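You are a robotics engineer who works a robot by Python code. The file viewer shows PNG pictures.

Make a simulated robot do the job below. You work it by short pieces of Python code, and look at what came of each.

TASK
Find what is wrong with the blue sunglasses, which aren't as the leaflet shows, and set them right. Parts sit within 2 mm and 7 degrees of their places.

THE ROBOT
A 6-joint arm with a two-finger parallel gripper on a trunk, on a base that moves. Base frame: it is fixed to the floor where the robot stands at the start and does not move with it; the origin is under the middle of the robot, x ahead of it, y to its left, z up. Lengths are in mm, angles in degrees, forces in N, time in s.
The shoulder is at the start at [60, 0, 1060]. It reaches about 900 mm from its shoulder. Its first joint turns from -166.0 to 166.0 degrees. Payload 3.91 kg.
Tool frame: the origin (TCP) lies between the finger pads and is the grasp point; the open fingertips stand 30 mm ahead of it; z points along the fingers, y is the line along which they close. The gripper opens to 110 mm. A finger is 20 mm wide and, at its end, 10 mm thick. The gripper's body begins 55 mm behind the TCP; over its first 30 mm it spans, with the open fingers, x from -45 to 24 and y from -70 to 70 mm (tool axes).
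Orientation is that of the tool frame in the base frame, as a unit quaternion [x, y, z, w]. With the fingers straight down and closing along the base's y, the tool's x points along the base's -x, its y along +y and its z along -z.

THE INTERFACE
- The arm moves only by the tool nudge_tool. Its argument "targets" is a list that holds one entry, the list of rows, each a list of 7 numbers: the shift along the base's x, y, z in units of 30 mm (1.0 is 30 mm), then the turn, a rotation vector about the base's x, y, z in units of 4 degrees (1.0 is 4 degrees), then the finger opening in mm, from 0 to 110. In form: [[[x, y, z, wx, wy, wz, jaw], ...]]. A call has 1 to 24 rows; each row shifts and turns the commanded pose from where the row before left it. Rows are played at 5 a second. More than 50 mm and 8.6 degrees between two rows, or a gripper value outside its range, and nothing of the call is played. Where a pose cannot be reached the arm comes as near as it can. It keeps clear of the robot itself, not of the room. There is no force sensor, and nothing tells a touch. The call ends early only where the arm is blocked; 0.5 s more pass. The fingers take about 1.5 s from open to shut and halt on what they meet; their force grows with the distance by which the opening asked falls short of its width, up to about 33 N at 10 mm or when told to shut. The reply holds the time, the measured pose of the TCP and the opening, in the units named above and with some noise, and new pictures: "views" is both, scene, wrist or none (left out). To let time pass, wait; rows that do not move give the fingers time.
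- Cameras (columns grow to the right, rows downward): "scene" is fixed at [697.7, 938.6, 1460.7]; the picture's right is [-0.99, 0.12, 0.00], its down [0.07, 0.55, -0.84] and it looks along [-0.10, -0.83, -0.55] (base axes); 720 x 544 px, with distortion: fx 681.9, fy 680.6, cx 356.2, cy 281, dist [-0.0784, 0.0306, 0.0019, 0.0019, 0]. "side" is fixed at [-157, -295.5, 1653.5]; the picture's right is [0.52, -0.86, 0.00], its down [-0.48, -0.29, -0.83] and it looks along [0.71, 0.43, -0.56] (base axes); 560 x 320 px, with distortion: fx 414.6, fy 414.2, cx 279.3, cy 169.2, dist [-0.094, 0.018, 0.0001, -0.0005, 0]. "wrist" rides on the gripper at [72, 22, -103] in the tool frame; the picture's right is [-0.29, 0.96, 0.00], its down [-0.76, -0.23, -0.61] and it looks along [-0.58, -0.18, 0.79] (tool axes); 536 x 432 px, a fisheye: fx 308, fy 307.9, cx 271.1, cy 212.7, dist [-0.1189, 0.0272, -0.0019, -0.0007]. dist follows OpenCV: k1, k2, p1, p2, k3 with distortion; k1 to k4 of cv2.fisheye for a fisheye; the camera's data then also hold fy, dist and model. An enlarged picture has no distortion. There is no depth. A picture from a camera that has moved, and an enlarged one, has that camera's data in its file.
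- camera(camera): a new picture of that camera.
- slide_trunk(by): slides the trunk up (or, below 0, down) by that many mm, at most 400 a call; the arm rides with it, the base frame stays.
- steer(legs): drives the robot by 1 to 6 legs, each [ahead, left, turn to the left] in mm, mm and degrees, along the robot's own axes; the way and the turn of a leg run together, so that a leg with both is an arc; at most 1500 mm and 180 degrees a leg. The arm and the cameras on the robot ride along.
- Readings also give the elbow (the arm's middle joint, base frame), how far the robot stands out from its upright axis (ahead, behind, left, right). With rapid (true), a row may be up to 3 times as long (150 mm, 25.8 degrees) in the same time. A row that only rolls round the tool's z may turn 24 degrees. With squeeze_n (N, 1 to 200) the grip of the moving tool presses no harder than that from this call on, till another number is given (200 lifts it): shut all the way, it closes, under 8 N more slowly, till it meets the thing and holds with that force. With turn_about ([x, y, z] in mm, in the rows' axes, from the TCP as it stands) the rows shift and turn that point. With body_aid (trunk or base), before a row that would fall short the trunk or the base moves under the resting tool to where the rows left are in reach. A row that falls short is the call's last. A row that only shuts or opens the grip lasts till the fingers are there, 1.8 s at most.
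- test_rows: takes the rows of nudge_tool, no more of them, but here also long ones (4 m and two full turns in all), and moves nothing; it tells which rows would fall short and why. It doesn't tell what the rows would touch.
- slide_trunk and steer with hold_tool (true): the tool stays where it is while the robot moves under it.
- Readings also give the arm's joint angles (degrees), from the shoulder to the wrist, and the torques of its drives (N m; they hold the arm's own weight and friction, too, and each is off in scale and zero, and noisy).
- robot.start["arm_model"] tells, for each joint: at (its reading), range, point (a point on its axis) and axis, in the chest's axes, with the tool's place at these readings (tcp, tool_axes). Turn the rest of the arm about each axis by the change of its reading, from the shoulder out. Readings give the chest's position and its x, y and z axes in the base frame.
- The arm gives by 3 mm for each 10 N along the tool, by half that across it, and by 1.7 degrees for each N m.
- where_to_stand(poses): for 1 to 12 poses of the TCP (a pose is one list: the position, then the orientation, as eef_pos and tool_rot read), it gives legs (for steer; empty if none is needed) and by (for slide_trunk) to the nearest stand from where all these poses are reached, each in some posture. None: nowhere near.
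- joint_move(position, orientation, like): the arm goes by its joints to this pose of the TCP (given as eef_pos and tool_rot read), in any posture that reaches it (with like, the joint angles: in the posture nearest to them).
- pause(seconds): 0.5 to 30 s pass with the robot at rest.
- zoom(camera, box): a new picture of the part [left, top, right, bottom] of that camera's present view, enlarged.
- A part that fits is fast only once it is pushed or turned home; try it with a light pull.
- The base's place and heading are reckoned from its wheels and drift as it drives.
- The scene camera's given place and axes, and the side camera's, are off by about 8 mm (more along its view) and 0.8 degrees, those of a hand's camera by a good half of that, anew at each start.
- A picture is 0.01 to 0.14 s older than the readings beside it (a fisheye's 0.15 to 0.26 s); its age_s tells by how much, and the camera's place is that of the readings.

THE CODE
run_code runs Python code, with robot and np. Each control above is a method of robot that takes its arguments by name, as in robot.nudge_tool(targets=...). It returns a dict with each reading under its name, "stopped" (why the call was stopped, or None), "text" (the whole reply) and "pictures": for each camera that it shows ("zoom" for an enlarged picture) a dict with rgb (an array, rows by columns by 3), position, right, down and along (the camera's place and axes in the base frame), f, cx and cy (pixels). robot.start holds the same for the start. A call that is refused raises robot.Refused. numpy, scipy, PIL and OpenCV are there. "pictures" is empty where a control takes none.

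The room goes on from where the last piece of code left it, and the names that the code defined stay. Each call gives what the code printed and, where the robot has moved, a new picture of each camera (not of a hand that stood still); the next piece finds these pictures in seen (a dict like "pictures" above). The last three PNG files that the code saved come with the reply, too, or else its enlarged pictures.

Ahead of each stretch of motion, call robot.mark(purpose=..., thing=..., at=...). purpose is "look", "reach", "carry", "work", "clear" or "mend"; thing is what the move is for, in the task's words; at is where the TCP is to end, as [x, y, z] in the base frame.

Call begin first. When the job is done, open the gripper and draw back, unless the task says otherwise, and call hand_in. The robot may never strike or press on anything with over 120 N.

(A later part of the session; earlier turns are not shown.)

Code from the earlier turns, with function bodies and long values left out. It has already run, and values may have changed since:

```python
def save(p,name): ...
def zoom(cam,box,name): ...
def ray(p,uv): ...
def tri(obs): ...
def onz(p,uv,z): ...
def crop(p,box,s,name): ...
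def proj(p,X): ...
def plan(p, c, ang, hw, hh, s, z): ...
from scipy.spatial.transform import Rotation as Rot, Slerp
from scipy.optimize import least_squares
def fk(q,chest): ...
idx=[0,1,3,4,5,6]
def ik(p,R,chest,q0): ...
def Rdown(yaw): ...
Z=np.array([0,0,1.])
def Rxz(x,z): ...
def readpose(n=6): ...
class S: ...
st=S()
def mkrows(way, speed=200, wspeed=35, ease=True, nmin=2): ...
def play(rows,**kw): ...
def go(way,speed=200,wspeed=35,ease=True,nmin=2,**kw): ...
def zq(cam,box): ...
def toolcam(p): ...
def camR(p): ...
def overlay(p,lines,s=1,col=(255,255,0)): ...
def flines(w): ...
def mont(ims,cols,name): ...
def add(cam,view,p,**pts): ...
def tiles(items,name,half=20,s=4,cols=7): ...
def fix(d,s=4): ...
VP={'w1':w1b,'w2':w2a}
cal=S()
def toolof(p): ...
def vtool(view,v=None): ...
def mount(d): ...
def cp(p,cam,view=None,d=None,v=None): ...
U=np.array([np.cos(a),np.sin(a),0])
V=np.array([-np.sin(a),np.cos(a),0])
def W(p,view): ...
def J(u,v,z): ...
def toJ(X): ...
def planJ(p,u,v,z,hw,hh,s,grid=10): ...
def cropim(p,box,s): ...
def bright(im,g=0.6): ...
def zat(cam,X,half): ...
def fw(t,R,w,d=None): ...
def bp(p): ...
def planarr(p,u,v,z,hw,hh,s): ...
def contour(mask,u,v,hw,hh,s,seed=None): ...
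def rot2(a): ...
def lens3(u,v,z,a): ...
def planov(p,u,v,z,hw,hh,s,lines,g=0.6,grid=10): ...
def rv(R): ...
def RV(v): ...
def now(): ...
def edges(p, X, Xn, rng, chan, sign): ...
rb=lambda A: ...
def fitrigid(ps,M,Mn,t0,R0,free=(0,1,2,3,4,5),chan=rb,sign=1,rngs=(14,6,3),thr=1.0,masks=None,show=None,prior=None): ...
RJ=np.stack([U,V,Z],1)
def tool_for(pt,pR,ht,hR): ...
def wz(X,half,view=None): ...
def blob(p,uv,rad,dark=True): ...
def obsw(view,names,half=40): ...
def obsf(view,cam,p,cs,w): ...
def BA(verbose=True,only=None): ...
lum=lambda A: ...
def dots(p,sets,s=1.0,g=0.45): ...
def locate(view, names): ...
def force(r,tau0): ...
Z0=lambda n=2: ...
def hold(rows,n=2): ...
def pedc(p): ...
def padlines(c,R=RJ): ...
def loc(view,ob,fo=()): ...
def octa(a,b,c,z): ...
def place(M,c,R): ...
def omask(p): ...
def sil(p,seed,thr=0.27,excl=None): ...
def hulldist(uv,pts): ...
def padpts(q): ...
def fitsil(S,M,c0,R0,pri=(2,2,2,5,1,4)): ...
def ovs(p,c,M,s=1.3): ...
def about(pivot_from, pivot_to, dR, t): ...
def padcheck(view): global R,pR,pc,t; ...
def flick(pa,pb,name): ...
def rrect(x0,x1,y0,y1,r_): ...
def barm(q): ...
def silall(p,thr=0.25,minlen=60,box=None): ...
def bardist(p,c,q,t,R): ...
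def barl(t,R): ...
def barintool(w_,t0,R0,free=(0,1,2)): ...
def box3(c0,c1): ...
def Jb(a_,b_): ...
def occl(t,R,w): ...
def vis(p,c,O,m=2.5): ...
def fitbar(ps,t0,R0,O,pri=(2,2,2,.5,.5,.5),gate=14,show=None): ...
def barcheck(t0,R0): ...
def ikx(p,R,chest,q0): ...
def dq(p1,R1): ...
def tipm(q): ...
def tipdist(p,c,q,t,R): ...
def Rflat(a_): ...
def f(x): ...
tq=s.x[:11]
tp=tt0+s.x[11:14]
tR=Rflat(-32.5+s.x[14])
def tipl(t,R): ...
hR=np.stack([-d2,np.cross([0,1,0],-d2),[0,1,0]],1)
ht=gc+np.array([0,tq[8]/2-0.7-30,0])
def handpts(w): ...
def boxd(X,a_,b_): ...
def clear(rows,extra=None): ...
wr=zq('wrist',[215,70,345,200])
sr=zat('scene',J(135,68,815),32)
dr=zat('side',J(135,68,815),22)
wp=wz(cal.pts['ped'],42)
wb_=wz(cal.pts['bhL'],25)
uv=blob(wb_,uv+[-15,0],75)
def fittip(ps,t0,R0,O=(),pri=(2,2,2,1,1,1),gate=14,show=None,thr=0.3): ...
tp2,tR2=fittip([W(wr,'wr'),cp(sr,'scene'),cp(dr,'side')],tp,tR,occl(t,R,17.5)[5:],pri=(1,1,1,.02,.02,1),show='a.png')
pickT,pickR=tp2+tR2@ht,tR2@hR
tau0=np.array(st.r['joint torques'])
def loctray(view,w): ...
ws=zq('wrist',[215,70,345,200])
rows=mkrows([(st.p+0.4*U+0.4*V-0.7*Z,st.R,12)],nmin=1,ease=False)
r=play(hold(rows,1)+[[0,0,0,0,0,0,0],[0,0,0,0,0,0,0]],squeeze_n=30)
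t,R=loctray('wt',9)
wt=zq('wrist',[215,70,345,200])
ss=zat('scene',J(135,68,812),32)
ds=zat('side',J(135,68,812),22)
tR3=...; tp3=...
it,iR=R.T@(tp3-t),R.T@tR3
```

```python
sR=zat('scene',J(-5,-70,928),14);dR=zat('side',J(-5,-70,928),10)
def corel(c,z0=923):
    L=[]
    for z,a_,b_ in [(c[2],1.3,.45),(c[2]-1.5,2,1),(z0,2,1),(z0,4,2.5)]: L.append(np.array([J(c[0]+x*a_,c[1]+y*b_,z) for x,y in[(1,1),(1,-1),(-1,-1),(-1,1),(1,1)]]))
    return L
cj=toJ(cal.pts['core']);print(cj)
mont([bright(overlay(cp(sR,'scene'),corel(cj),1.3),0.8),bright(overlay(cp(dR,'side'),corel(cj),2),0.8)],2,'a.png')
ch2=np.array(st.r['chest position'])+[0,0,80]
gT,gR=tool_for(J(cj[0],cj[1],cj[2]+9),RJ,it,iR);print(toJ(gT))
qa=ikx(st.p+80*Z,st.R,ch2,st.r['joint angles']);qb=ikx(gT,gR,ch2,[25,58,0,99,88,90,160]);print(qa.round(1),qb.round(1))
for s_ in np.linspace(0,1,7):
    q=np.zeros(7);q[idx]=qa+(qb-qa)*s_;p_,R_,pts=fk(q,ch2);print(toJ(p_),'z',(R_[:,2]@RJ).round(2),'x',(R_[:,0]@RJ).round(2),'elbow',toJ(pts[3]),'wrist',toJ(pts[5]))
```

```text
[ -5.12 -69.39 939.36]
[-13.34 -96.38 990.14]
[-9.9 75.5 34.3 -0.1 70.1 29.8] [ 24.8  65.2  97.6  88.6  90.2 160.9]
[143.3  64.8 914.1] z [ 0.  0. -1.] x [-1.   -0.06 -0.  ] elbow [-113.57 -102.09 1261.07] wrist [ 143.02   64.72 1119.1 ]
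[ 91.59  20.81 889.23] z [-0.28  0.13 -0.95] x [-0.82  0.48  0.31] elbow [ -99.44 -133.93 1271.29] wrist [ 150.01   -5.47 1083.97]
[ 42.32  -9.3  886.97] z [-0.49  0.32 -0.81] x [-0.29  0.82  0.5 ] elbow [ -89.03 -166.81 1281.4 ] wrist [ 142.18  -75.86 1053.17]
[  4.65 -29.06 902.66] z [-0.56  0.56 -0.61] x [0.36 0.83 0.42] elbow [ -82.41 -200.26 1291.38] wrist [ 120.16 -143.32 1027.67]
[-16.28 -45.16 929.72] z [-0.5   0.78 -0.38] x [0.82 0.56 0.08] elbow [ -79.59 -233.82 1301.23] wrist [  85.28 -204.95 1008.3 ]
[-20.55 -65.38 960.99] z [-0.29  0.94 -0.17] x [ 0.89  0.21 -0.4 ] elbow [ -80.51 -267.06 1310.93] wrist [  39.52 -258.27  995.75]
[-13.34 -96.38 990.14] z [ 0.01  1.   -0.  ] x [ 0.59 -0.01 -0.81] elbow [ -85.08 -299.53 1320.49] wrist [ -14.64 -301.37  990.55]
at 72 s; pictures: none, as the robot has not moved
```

View /workdir/runs/start0/a.png

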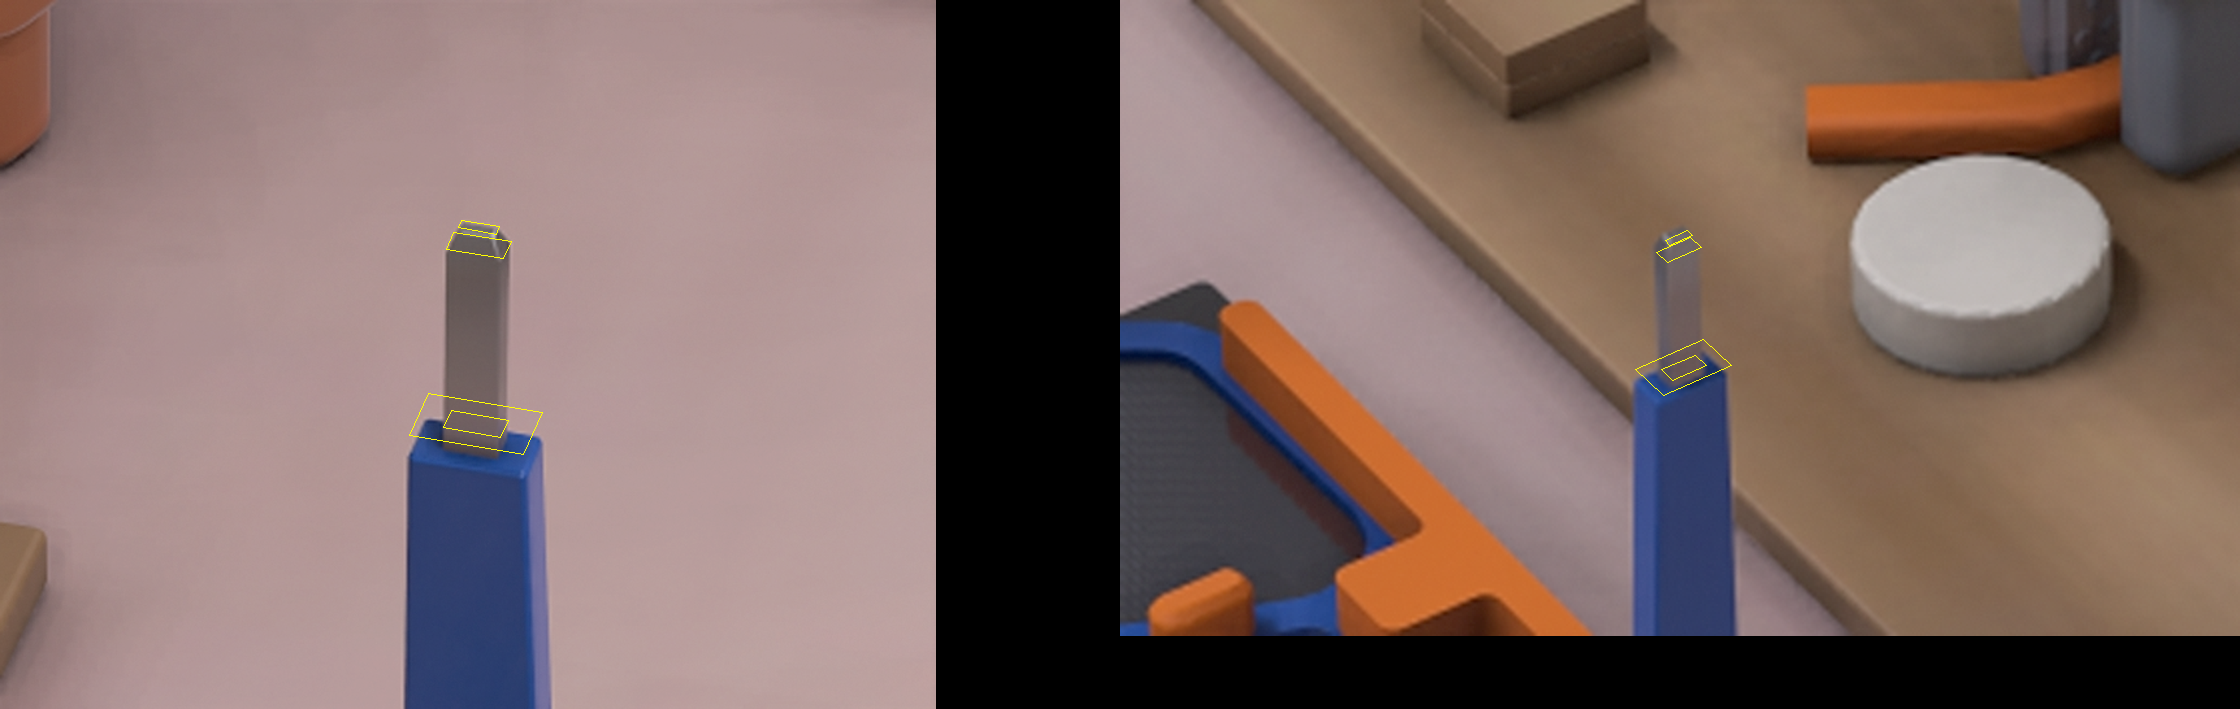

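```python
robot.mark(purpose='carry',thing='right temple tip of the blue sunglasses',at=list(map(float,gT)))
r=robot.slide_trunk(by=80);print(r['text'])
dz=r['chest position'][2]-st.r['chest position'][2];st.p=st.p+[0,0,80];st.r=r;st.mp=np.array(r['eef_pos']);st.mR=Rot.from_quat(r['tool_rot']).as_matrix()
ch2=np.array(r['chest position']);print(dz,st.mp-st.p)
Ws=[(135,35,965),(112,-5,1003),(78,-45,1022),(38,-80,1022),(2,-97,1010)];way=[]
for k,w_ in enumerate(Ws):
    q=np.zeros(7);q[idx]=qa+(qb-qa)*(k+1)/6;way.append((J(*w_),fk(q,ch2)[1],0))
way.append((gT,gR,0))
rows=mkrows(way,speed=150,wspeed=37);print(len(rows),np.linalg.norm(np.array(rows)[:,3:6],axis=1).max()*4)
clear(rows,np.vstack(tipm(tq))@iR.T+it)
print(robot.test_rows(targets=[rows[:24]])['text'])
p=st.p.copy();R_=st.R.copy();q=list(r['joint angles'])
for k,row in enumerate(rows):
    p=p+30*np.array(row[:3]);R_=RV(4*np.array(row[3:6]))@R_;x=ikx(p,R_,ch2,q);q=np.zeros(7);q[idx]=x
    if k%3==0 or k==len(rows)-1: print(k,x.round(0))
```

```text
time_s: 74.0
eef_pos: [781.1, 294.5, 914.4]
tool_rot: [0.172, 0.985, -0.001, 0.002]
grip_width: 8.7
joint angles: [-10.0, 75.2, 0.0, 34.4, -0.2, 70.1, 29.7]
joint torques: [-0.6, -24.3, -0.46, -6.29, -0.02, 0.18, 0.0]
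elbow: [478.4, 241.9, 1262.1]
trunk travel left (down, up): [-580.0, 10.0]
robot x, y, heading: [76.6, 184.8, -0.4]
stands out: [751.0, 296.0, 296.0, 296.0]
chest position: [79.5, 184.5, 1139.8]
chest axes: [[1.0, -0.0024, -0.0014], [0.0024, 1.0, -0.0008], [0.0014, 0.0008, 1.0]]
79.20000000000005 [ 1.19763467 -1.24361604  0.3       ]
33 7.385393627456122
Ltemple [ 63  70  84  99  99  99 100 100 100 101 103 105 106 108 111 113 115 117 119 121 123 125 127 128 129 130 132 134 134 135 134 133 133]
Ltip [ 44  51  64  80  97 100 100  99  99  99  99 100 101 101 102 104 106 108 111 114 117 120 122 123 126 128 131 132 133 134 134 133 133]
Rtemple [142 141 140 140 140 141 142 136 129 120 113 106 101  95  87  81  75  69  65  63  60  58  58  57  51  42  35  28  22  17  12   9   7]
leaflet [ 40  29  13   1   0   0   0   0   0   0   0   0   0   0   0   0   0   0   0   0   0  10  28  47  67  78  91 104 117 133 150 167 178]
bench [ 67  71  79  88  97 105 113 121 129 136 143 149 154 160 166 169 172 173 174 172 169 168 164 156 149 139 124 109  95  82  71  64  61]
every row is in reach
0 [-10.  75.  34.   1.  72.  31.]
3 [-6. 76. 28.  8. 83. 44.]
6 [-2. 75. 27. 16. 92. 60.]
9 [ 2. 73. 30. 24. 97. 76.]
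12 [ 6. 70. 38. 33. 99. 91.]
15 [ 10.  66.  48.  41.  98. 105.]
18 [ 14.  64.  58.  48.  97. 118.]
21 [ 18.  62.  69.  56.  94. 129.]
24 [ 21.  61.  79.  64.  93. 139.]
27 [ 24.  62.  88.  74.  91. 149.]
30 [ 25.  64.  95.  85.  91. 158.]
32 [ 25.  65.  98.  89.  90. 161.]
at 74 s; pictures: scene, wrist, side
```

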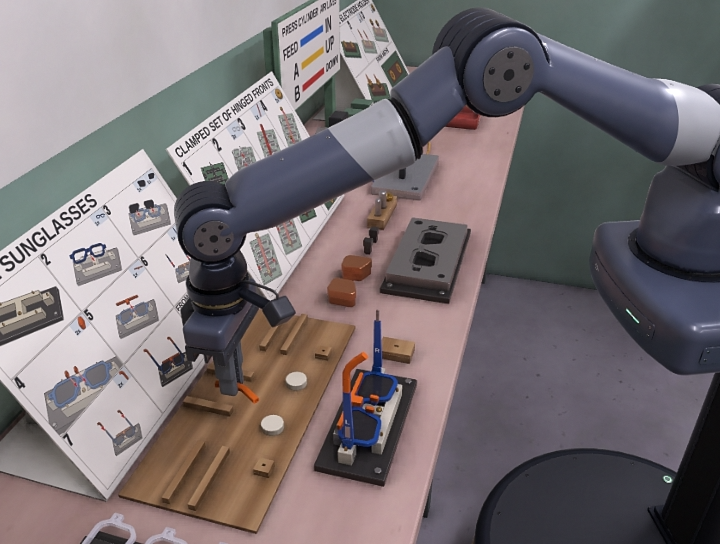

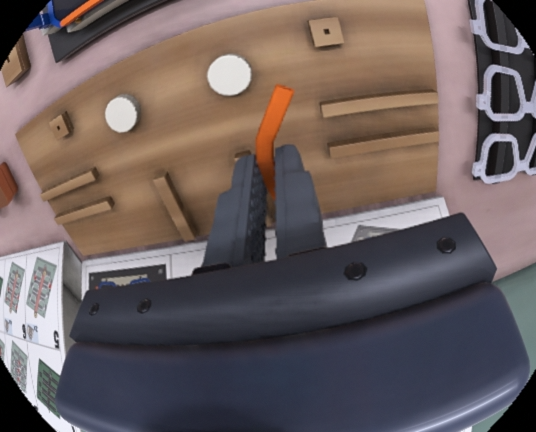

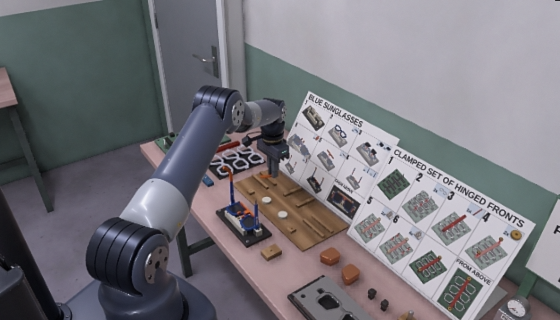

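```python
print(np.linalg.norm(rv(gR@st.R.T)),rv(gR@st.R.T)@RJ)
sl_=Slerp([0,1],Rot.from_matrix(np.array([st.R,gR])))
way=[(J(*w_),sl_(f_).as_matrix(),0) for w_,f_ in [((110,15,965),.2),((62,-35,1003),.45),((18,-78,1016),.7),((-8,-96,1005),.92)]]+[(gT,gR,0)]
rows=mkrows(way,speed=150,wspeed=40);print(len(rows),np.linalg.norm(np.array(rows)[:,3:6],axis=1).max()*4)
clear(rows,np.vstack(tipm(tq))@iR.T+it)
print(robot.test_rows(targets=[rows[:24]])['text'])
p=st.p.copy();R_=st.R.copy();q=list(r['joint angles'])
for k,row in enumerate(rows):
    p=p+30*np.array(row[:3]);R_=RV(4*np.array(row[3:6]))@R_;x=ikx(p,R_,ch2,q);q=np.zeros(7);q[idx]=x
    if k%2==0 or k==len(rows)-1: print(k,x.round(0),toJ(fk(q,ch2)[2][5]).round(0))
```

```text
140.18382959581362 [ 49.88227419 -92.69336932  92.58079761]
20 7.787990533100777
Ltemple [ 59  58  58  68  74  76  84  89  94  99 105 110 115 121 126 130 134 135 134 133]
Ltip [ 39  33  32  45  57  57  66  81  94  98  99 102 107 112 118 123 127 131 132 133]
Rtemple [139 126 106  89  78  72  71  68  58  48  40  34  31  28  26  23  20  17  10   7]
leaflet [ 44  52  67  80  94 108 119 129 139 149 159 169 178 186 188 190 191 191 186 182]
bench [ 67  73  83  94 104 112 120 127 132 136 140 143 134 123 111  99  88  76  66  61]
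would fall short: row 15, 16, 17, 18, 19, 20 (row 15: joint 6 at its end (1 is at the shoulder); short by 8.0 mm and 6.0 degrees; another posture of the arm reaches the last pose; with body_aid the robot looks for a place from which the rows are in reach)
0 [-10.  73.  39.  -0.  66.  28.] [ 135.   57. 1124.]
2 [-8. 61. 60.  0. 48. 18.] [  91.   13. 1146.]
4 [-6. 51. 77.  8. 29. -1.] [  43.  -41. 1157.]
6 [ -3.  45.  91.  44.  15. -49.] [   1.  -94. 1157.]
8 [   2.   42.  101.  103.   21. -122.] [ -31. -147. 1145.]
10 [   8.   42.  108.  116.   38. -151.] [ -52. -198. 1124.]
12 [  15.   45.  111.  113.   55. -166.] [ -61. -242. 1098.]
14 [  21.   51.  110.  106.   69. -179.] [ -57. -274. 1066.]
16 [  24.   57.  105.   97.   81. -189.] [ -41. -295. 1031.]
18 [  25.   64.   99.   90.   89. -198.] [ -19. -301.  997.]
19 [  25.   65.   98.   89.   90. -199.] [ -15. -301.  991.]
at 74 s; pictures: scene, wrist, side
```

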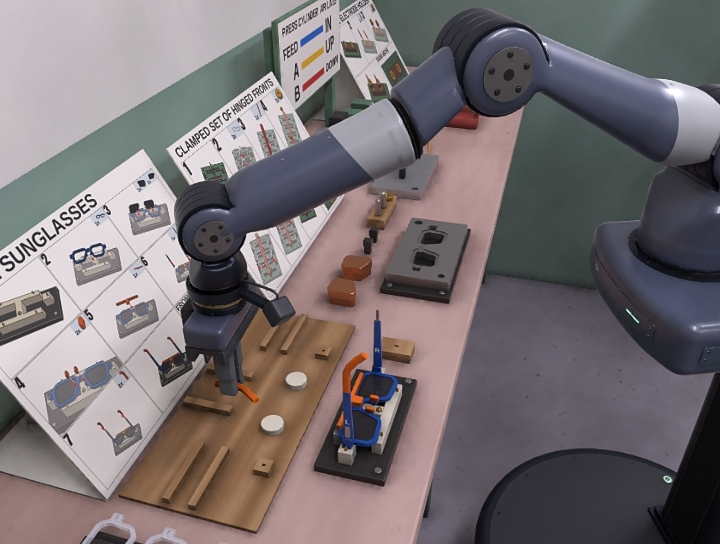

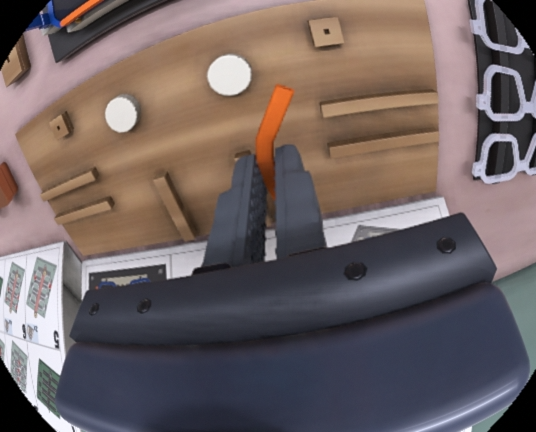

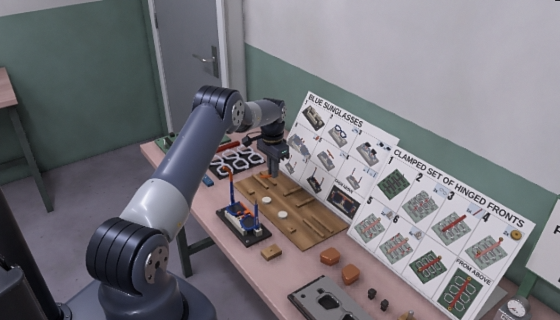

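```python
Ws=[(108,25,975),(68,-15,1012),(38,-52,1022),(14,-82,1018),(-4,-96,1008)];way=[]
for k,w_ in enumerate(Ws):
    q=np.zeros(7);q[idx]=qa+(qb-qa)*(k+1)/6;way.append((J(*w_),fk(q,ch2)[1],0))
way.append((gT+2*Z,gR,0))
rows=mkrows(way,speed=150,wspeed=41);print(len(rows),np.linalg.norm(np.array(rows)[:,3:6],axis=1).max()*4)
clear(rows,np.vstack(tipm(tq))@iR.T+it)
print(robot.test_rows(targets=[rows[:24]])['text'])
p=st.p.copy();R_=st.R.copy();q=list(r['joint angles'])
for k,row in enumerate(rows):
    p=p+30*np.array(row[:3]);R_=RV(4*np.array(row[3:6]))@R_;x=ikx(p,R_,ch2,q);q=np.zeros(7);q[idx]=x
    if k%3==0 or k==len(rows)-1: print(k,x.round(0),toJ(fk(q,ch2)[2][5]).round(0))
```

```text
30 8.176685801826421
Ltemple [ 63  71  86  81  76  71  69  68  69  72  75  79  83  88  93  97 101 106 111 116 119 123 126 129 131 132 133 133 133 133]
Ltip [ 44  50  63  81  76  71  67  64  62  62  64  67  71  76  81  87  92  98 104 110 115 119 124 128 130 131 132 133 133 133]
Rtemple [140 135 130 128 127 118 108  97  88  81  74  67  61  58  55  54  53  51  51  52  52  47  40  33  28  22  18  13  11   9]
leaflet [ 42  34  22  15   9   5   3   3   5   4   6   4   4  11  11   3   4  11  21  35  51  68  83  92 103 116 131 148 166 178]
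bench [ 67  73  84  97 108 119 128 137 145 153 158 162 166 169 171 172 173 171 167 163 158 150 144 130 114  99  85  73  66  63]
every row is in reach
0 [-10.  75.  35.   1.  71.  31.] [ 145.   62. 1124.]
3 [-6. 71. 37.  9. 81. 45.] [ 161.   26. 1157.]
6 [-2. 67. 42. 18. 87. 62.] [ 170.  -22. 1176.]
9 [ 2. 63. 49. 27. 90. 78.] [ 169.  -75. 1179.]
12 [ 7. 61. 56. 36. 93. 93.] [ 164. -128. 1163.]
15 [ 12.  60.  64.  44.  93. 108.] [ 149. -182. 1137.]
18 [ 17.  60.  72.  53.  93. 122.] [ 125. -231. 1105.]
21 [ 21.  60.  80.  62.  92. 135.] [  91. -268. 1069.]
24 [ 23.  61.  88.  72.  91. 147.] [  49. -292. 1035.]
27 [ 25.  64.  95.  84.  91. 158.] [   2. -302. 1001.]
29 [ 25.  65.  98.  89.  90. 161.] [ -15. -301.  993.]
at 74 s; pictures: scene, wrist, side
```

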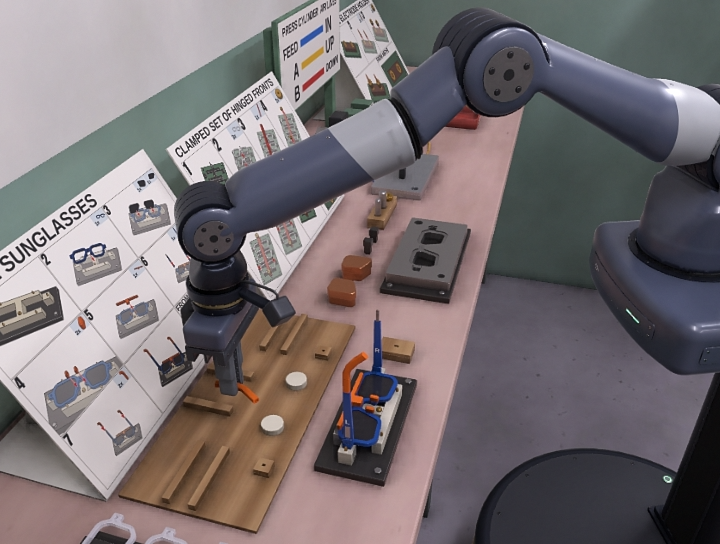

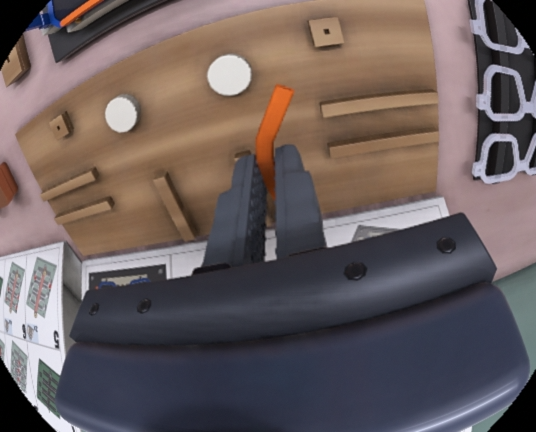

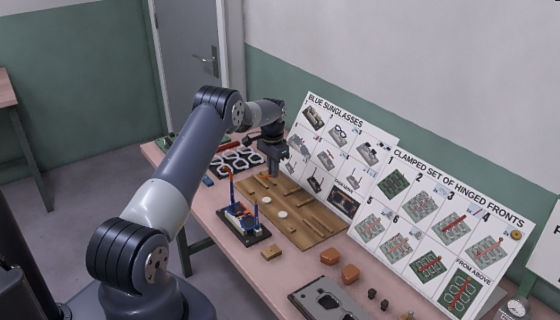

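```python
r=play(hold(rows,2));t,R=now()
def tipviews():
    c=J(-6,-69.3,948)
    return wz(J(-6,-69.3,950),55),zat('scene',J(-10,-69.3,962),30),zat('side',J(-10,-69.3,962),20)
wu,su,du=tipviews()
tp4,tR4=t+R@it,R@iR;print(toJ(tp4),(RJ.T@rv(tR4@RJ.T)).round(2))
cj=np.array([-5.1,-69.3,939.2])
mont([bright(overlay(p,tipl(tp4,tR4)[:5]+corel(cj,921.3),s_)) for p,s_ in ((W(wu,None),1),(cp(su,'scene'),1),(cp(du,'side'),1.3))],2,'a.png')
```

```text
t 79.3 cmd [ 582.69  205.64 1009.18] meas [ 583.5  205.2 1009.3] err [ 0.81 -0.44  0.12] rot err [-0.05  0.06  0.21] grip 8.6 stopped None
  q [22.4, 60.8, 0.0, 85.0, 68.6, 91.3, 143.2] tau [-0.7, -18.73, -0.52, -3.21, 0.45, 1.12, -0.06]
t 81.0 cmd [572.62 208.87 992.14] meas [573.6 208.3 993.2] err [ 0.98 -0.57  1.06] rot err [-0.24  0.33  0.25] grip 8.6 stopped None
  q [24.7, 64.3, 0.0, 97.8, 88.3, 90.1, 161.9] tau [-0.5, -17.8, -0.41, -1.5, 0.22, 1.27, -0.06]
cam-read [574.74 208.34 993.91] J [-11.18 -96.04 993.91] read J [-12.21 -96.52 993.2 ] cmd J [-13.34 -96.38 992.14] rot err [-0.2   0.32  0.31]
[ -3.76 -69.49 951.59] [-0.33  0.21  0.28]
at 81 s; pictures: scene, wrist, side, a.png
```

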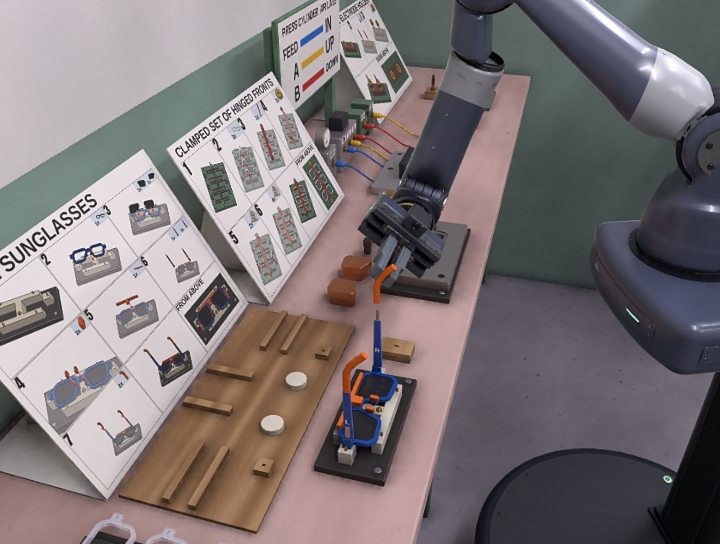

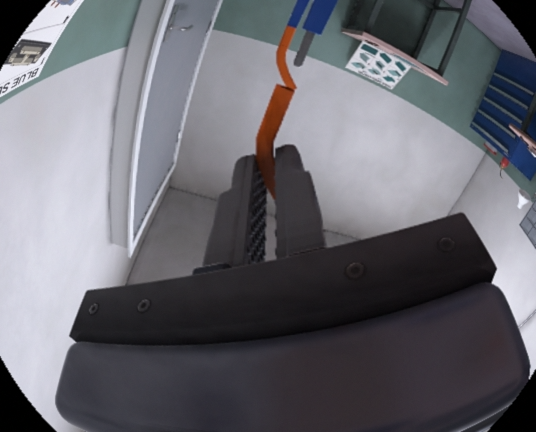

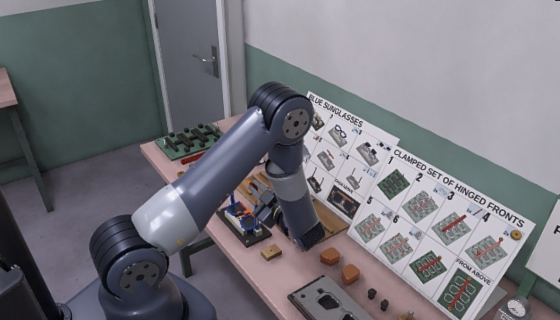

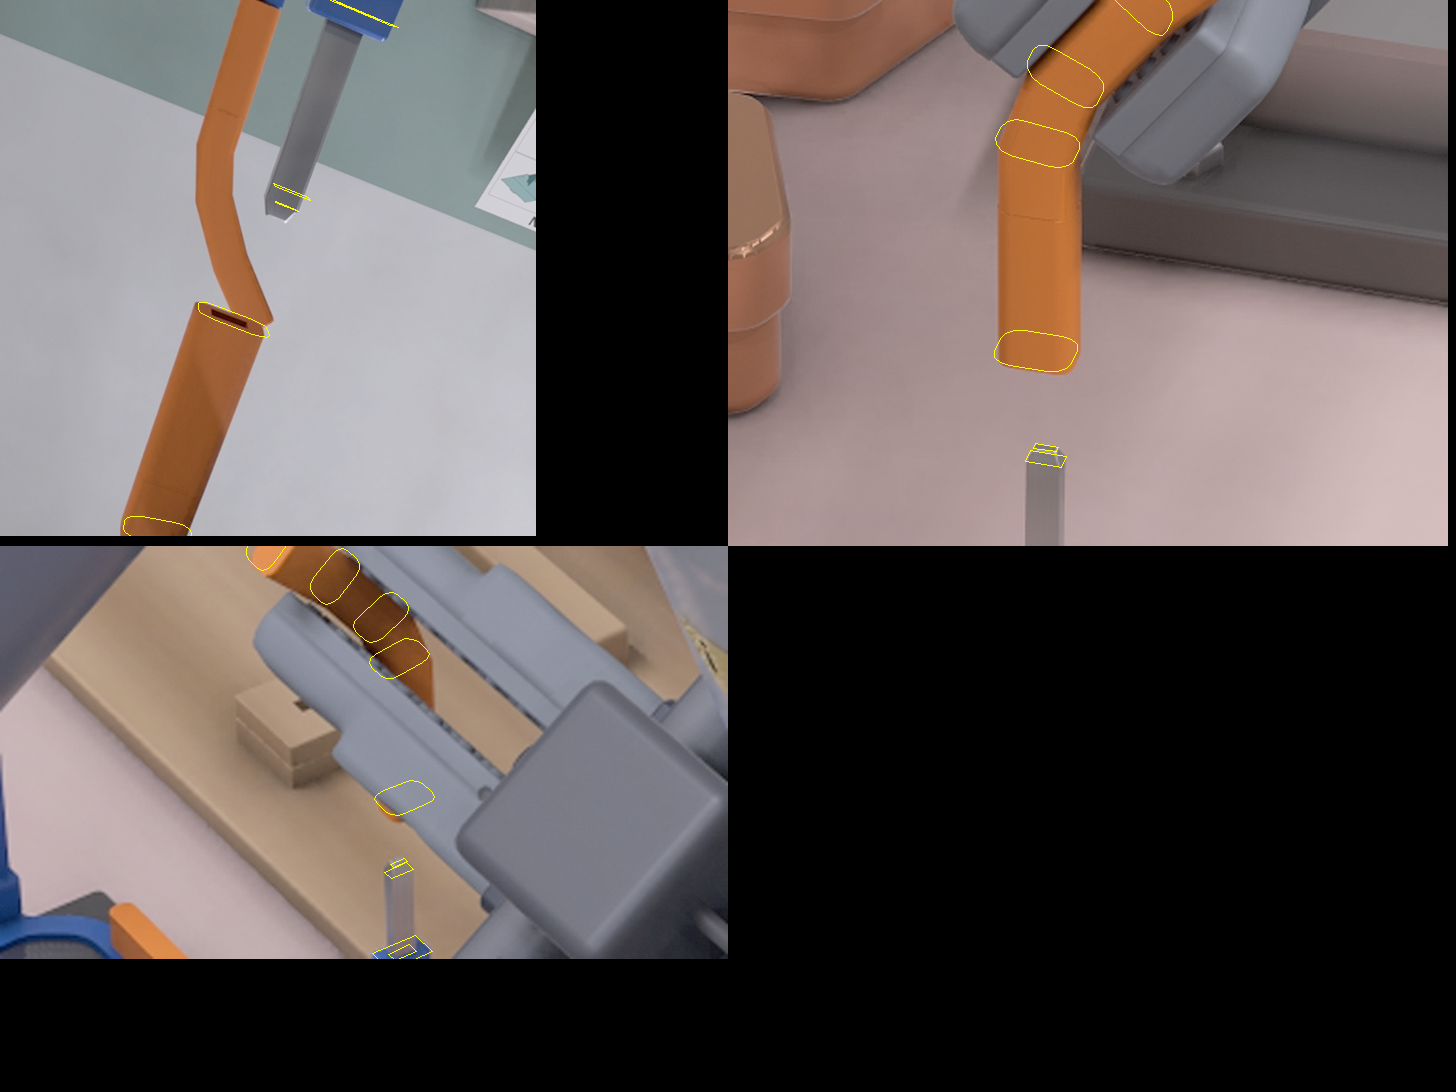

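```python
def wcore(show='b.png'):
    t,R=now();m=t+R@it;c=J(*cj);p=wz((m+c)/2,22);q=wz(J(cj[0],cj[1],921.3),20)
    tiles([(bp(p),proj(W(p,None),c)[0],'core'),(bp(p),proj(W(p,None),m)[0],'mouth'),(bp(q),proj(W(q,None),J(cj[0],cj[1],921.3))[0],'base')],show,half=100,s=2,cols=3)
    return p,q,proj(W(p,None),c)[0],proj(W(p,None),m)[0],proj(W(q,None),J(cj[0],cj[1],921.3))[0]
wp1,wq1,uc,um,ub=wcore()
```

```text
cam-read [574.74 208.34 993.91] J [-11.18 -96.04 993.91] read J [-12.21 -96.52 993.2 ] cmd J [-13.34 -96.38 992.14] rot err [-0.2   0.32  0.31]
at 81 s; pictures: b.png
```

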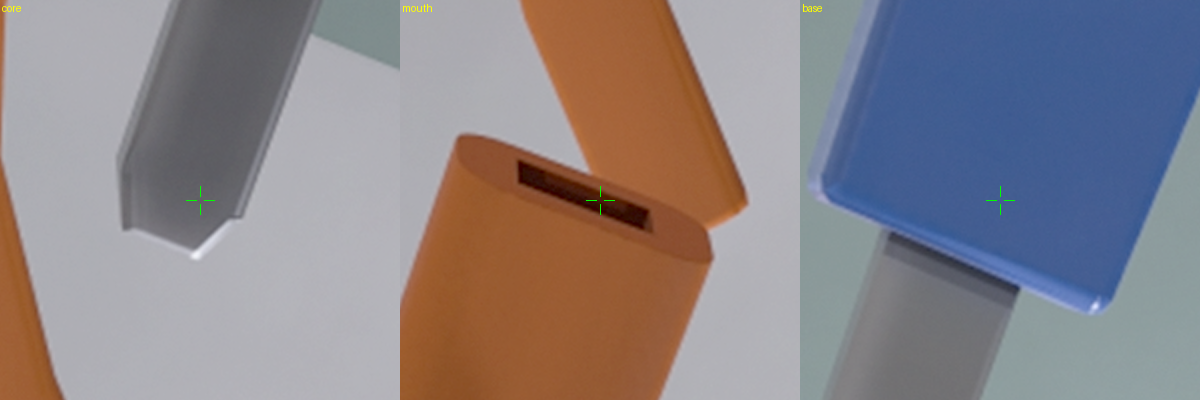

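```python
def solvetip(view,p,uvc,uvm,q,uvb,fixed,wide=None,show='a.png'):
    global it,iR
    VP[view]=p;t,R=vtool(view,np.zeros(6));tp0,tR0=t+R@it,R@iR;O=occl(t,R,8.7)[5:]+[box3((-24,-60,-105),(24,60,-55))@R.T+t]
    Sx=[(pp,vis(pp,silall(pp,0.3,minlen=25),O if pp['along'][0]>0.5 else O[:0])) for pp in fixed];Sx=[(pp,c[np.abs(tipdist(pp,c,tq,tp0,tR0))<10]) for pp,c in Sx]
    cw=None
    if wide is not None:
        cw=vis(W(wide,None),silall(wide,0.3),O[:4]);cw=cw[np.abs(tipdist(W(wide,None),cw,tq,tp0,tR0))<6]
    def un(x):
        t,R=vtool(view,x[:6]);i_t=it+x[6:9];i_R=RV(x[9:12])@iR;return t,R,i_t,i_R
    def f(x,rob):
        t,R,i_t,i_R=un(x);P_=cp(p,'wrist',view,v=x[:6]);k=1900/p['f']*5;rr=[(proj(P_,J(*cj))[0]-uvc)*k]
        if uvm is not None: rr.append((proj(P_,t+R@i_t)[0]-uvm)*k)
        if q is not None: rr.append((proj(cp(q,'wrist',view,v=x[:6]),J(cj[0],cj[1],921.3))[0]-uvb)*k*0.3)
        rho=lambda d:np.sign(d)*rob*np.sqrt(np.log1p((d/rob)**2))
        rr+=[rho(tipdist(pp,c,tq,t+R@i_t,R@i_R))*0.5 for pp,c in Sx if len(c)]
        if cw is not None: rr.append(rho(tipdist(cp(wide,'wrist',view,v=x[:6]),cw,tq,t+R@i_t,R@i_R))*0.5)
        return np.concatenate(rr+[x[:6]/[.8,.8,.8,.12,.12,.12],x[6:]/[.3,.3,.3,.5,.5,.5]])
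    x=np.zeros(12)
    for rob in(4,0.8): s=least_squares(f,x,args=(rob,));x=s.x
    t,R,it,iR=un(x);cal.v[view]=x[:6];m,mR=t+R@it,R@iR
    print('x',x.round(2),'res',s.fun[:6].round(1),[len(c) for _,c in Sx]);print('mouth',toJ(m),'core',cj,'off',(toJ(m)-cj).round(2),'att u,v,z',(RJ.T@rv(mR@RJ.T)).round(2))
    mont([bright(overlay(pp,tipl(m,mR)[:5]+corel(cj,921.3),s_)) for pp,s_ in [(W(wide,view),1)]+[(pp,1.2) for pp in fixed]],2,show);return t,R,m,mR
ww=zq('wrist',[235,10,345,165]);su2=zat('scene',J(-14,-69.3,975),45)
t,R,m,mR=solvetip('wu',wp1,uc+np.array([-38,43])/2,um+np.array([-15,-4])/2,wq1,ub+np.array([-48,59])/2,[cp(su,'scene'),cp(su2,'scene'),cp(du,'side')],ww)
```

```text
x [-0.91 -1.39 -1.55  0.    0.14  0.    0.27  0.21 -0.38 -0.33  0.09  0.08] res [ 0.2 -0.7  0.   0.3 -0.2  1.3] [233, 231, 60]
mouth [ -3.66 -71.29 950.02] core [ -5.1 -69.3 939.2] off [ 1.44 -1.99 10.82] att u,v,z [-0.63  0.43  0.53]
at 81 s; pictures: a.png
```

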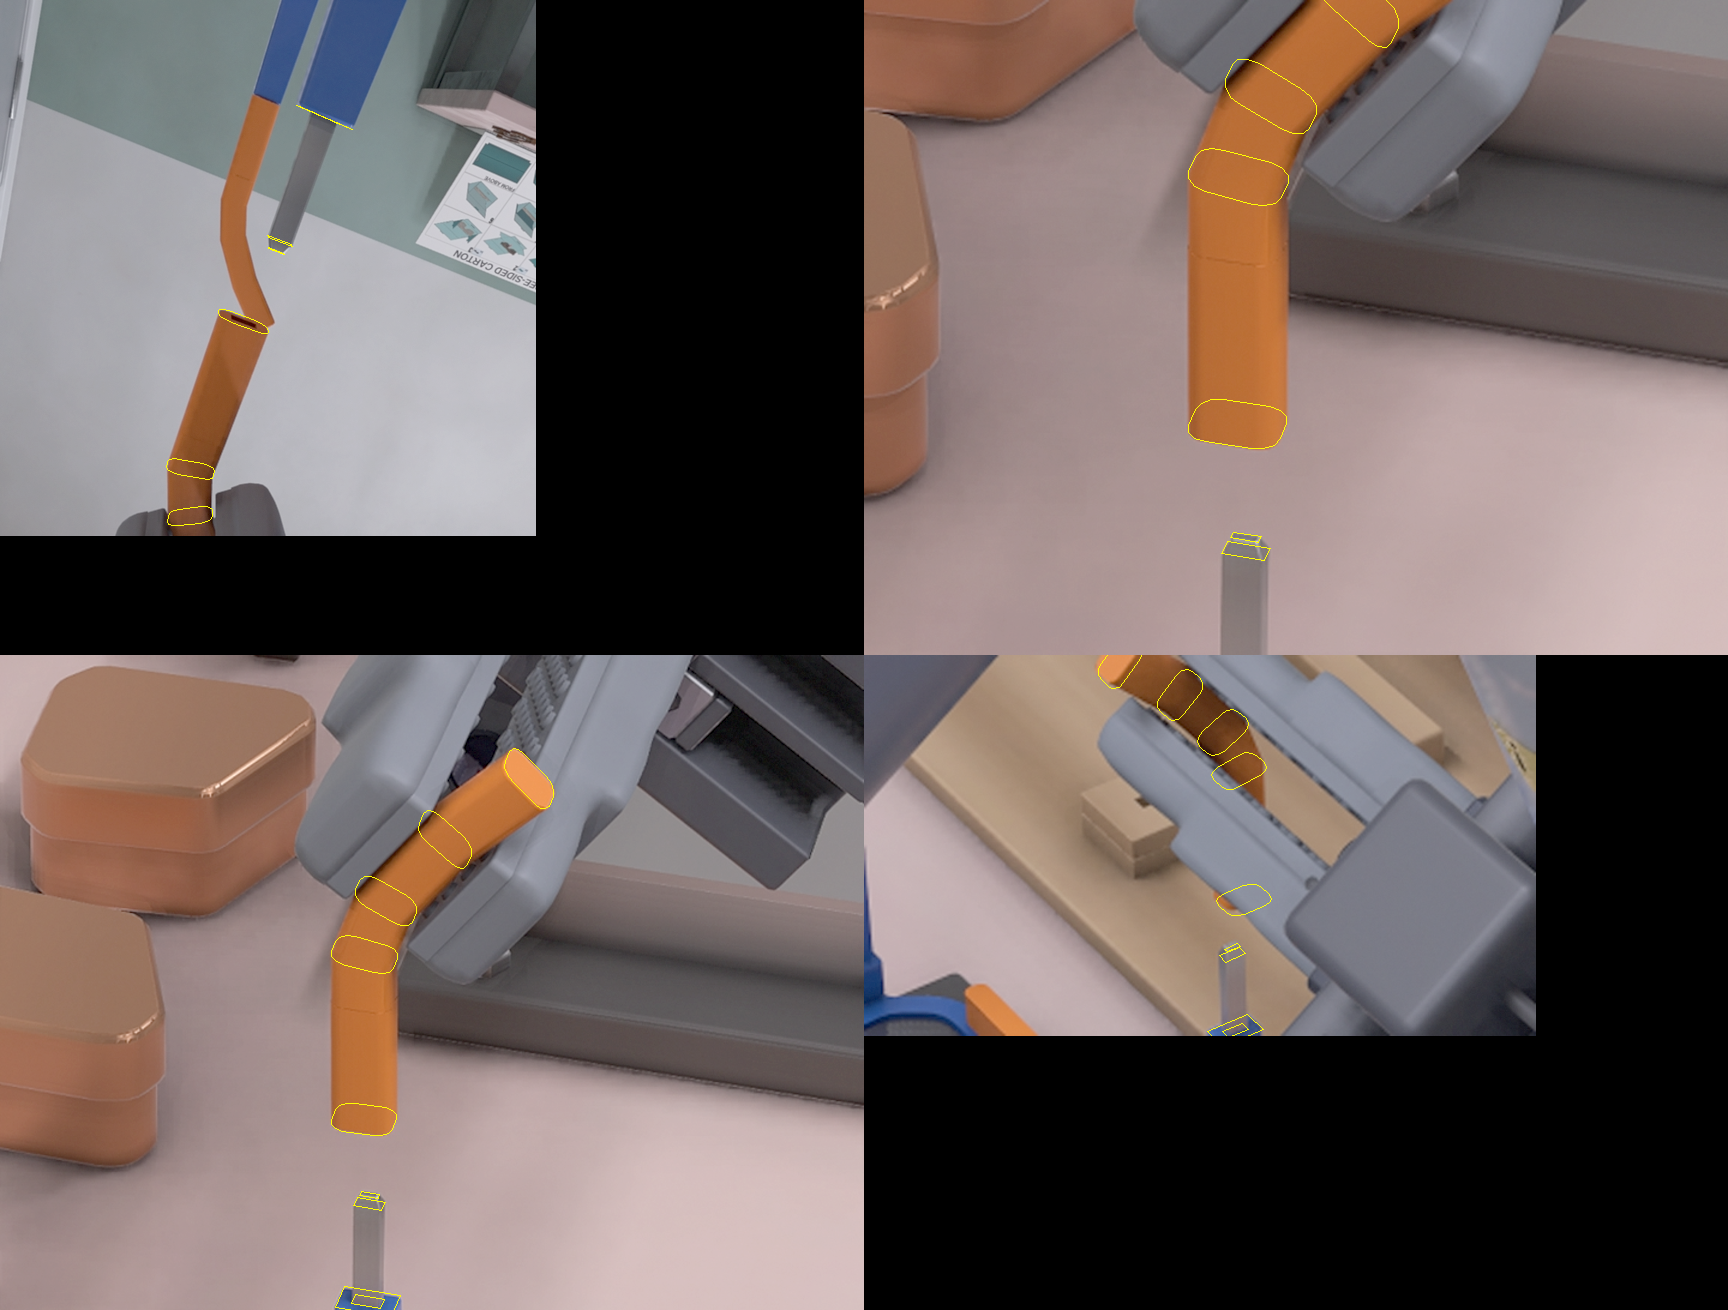

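```python
p1,R1=about(m+0.3*V-0.1*U,J(cj[0],cj[1],cj[2]+2.3),RV(0.6*U-0.4*V-0.5*Z),t);print(dq(p1,R1))
r=play(hold(mkrows([(p1,R1,0)],speed=15,nmin=4),2))
wp1,wq1,uc,um,ub=wcore()
ww=zq('wrist',[235,10,345,165]);su=zat('scene',J(-10,-69.3,952),30);su2=zat('scene',J(-14,-69.3,968),45);du=zat('side',J(-10,-69.3,955),20)
```

```text
[-0.18  1.54  0.31  0.86  0.23 -2.24]
t 82.7 cmd [571.41 210.82 983.28] meas [570.5 209.4 986.3] err [-0.91 -1.42  3.02] rot err [-0.17  0.36  0.26] grip 8.7 stopped None
  q [24.7, 65.8, 0.0, 97.7, 89.0, 90.5, 160.1] tau [-0.55, -17.8, -0.52, -1.03, 0.31, 1.22, -0.02]
cam-read [572.88 208.53 986.48] J [-12.96 -96.59 986.48] read J [-15.49 -96.72 986.3 ] cmd J [-15.21 -95.06 983.28] rot err [-0.09  0.43  0.23]
at 83 s; pictures: scene, wrist, side, b.png
```

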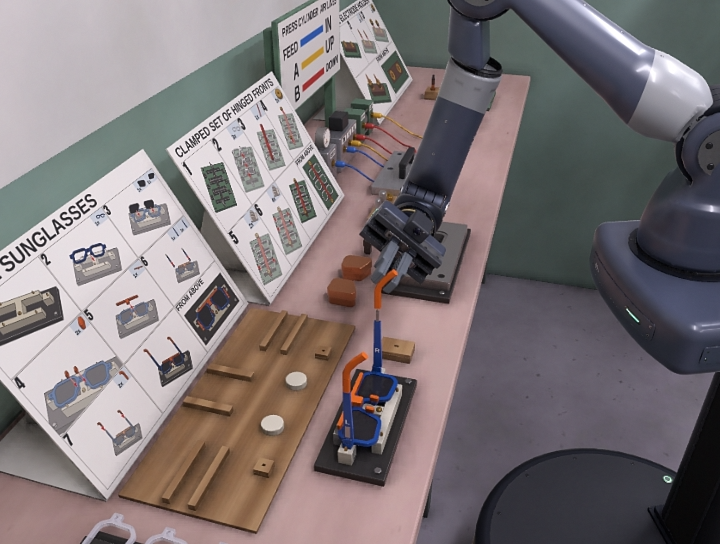

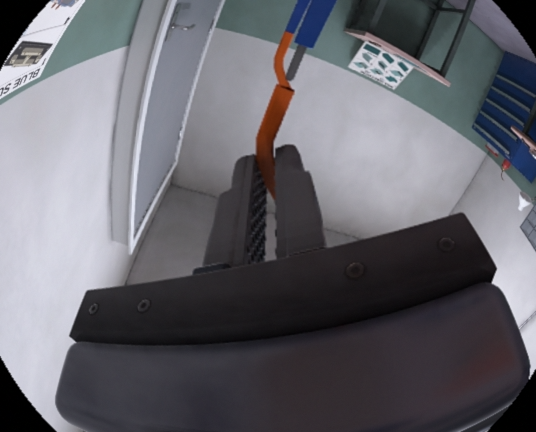

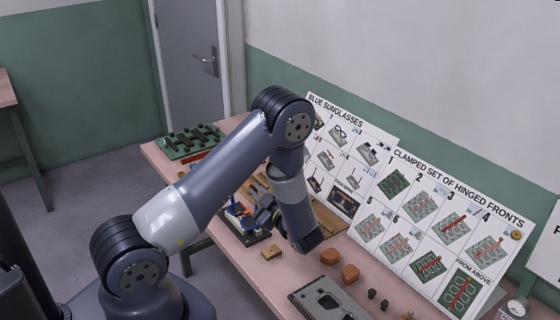

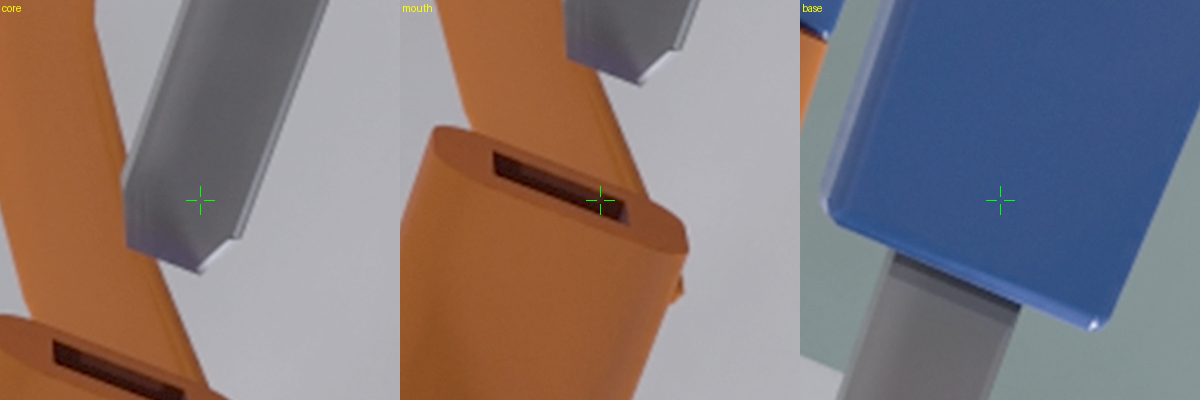

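```python
t,R,m,mR=solvetip('wv',wp1,uc+np.array([-35,59])/2,um+np.array([-40,-12])/2,wq1,ub+np.array([-44,77])/2,[cp(su,'scene'),cp(su2,'scene'),cp(du,'side')],ww)
```

```text
x [-0.62 -1.01 -2.06 -0.03  0.11  0.01  0.   -0.03  0.01 -0.44  0.19  0.12] res [ 0.3 -0.1 -0.2  0.1  0.1 -0. ] [205, 225, 46]
mouth [ -4.82 -70.97 942.44] core [ -5.1 -69.3 939.2] off [ 0.28 -1.67  3.24] att u,v,z [-0.4   0.25  0.2 ]
at 83 s; pictures: a.png
```

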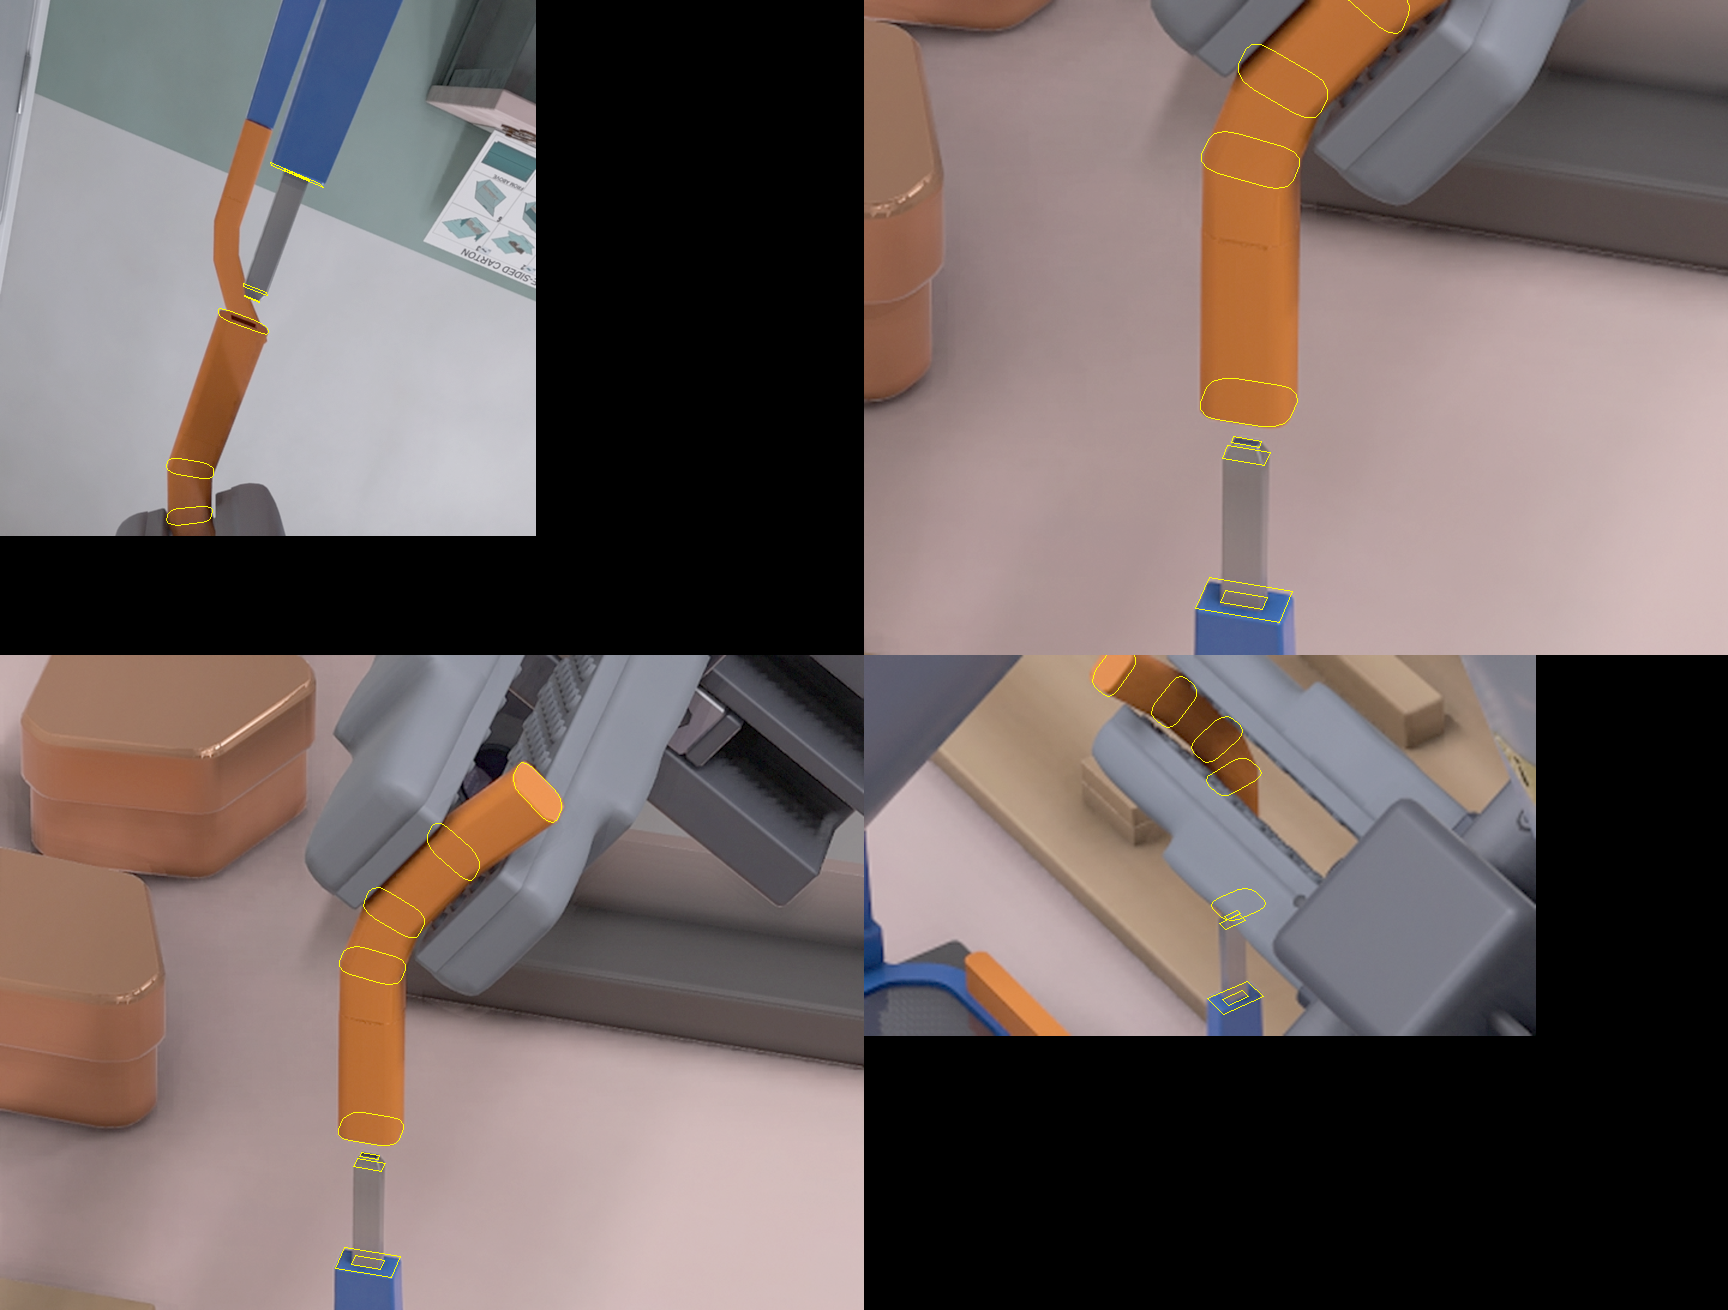

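```python
p1=st.p-0.25*U+1.65*V-1.4*Z;print(dq(p1,st.R))
r=play(hold(mkrows([(p1,st.R,0)],nmin=2,ease=False),3))
wp1,wq1,uc,um,ub=wcore()
ww=zq('wrist',[235,10,345,165]);su=zat('scene',J(-10,-69.3,952),30);su2=zat('scene',J(-14,-69.3,968),45);du=zat('side',J(-10,-69.3,955),20)
```

```text
[-0.24  0.21  0.    0.22 -0.1  -0.21]
t 83.8 cmd [571.83 212.43 981.88] meas [572.1 210.7 983.8] err [ 0.27 -1.73  1.92] rot err [-0.17  0.36  0.26] grip 8.7 stopped None
  q [24.4, 66.1, 0.0, 97.6, 89.3, 90.4, 159.9] tau [-0.35, -17.61, -0.46, -1.09, 0.25, 1.23, 0.01]
cam-read [572.92 212.26 984.68] J [-14.39 -93.14 984.68] read J [-14.53 -94.9  983.8 ] cmd J [-15.46 -93.41 981.88] rot err [-0.22  0.33  0.15]
at 84 s; pictures: scene, wrist, side, b.png
```

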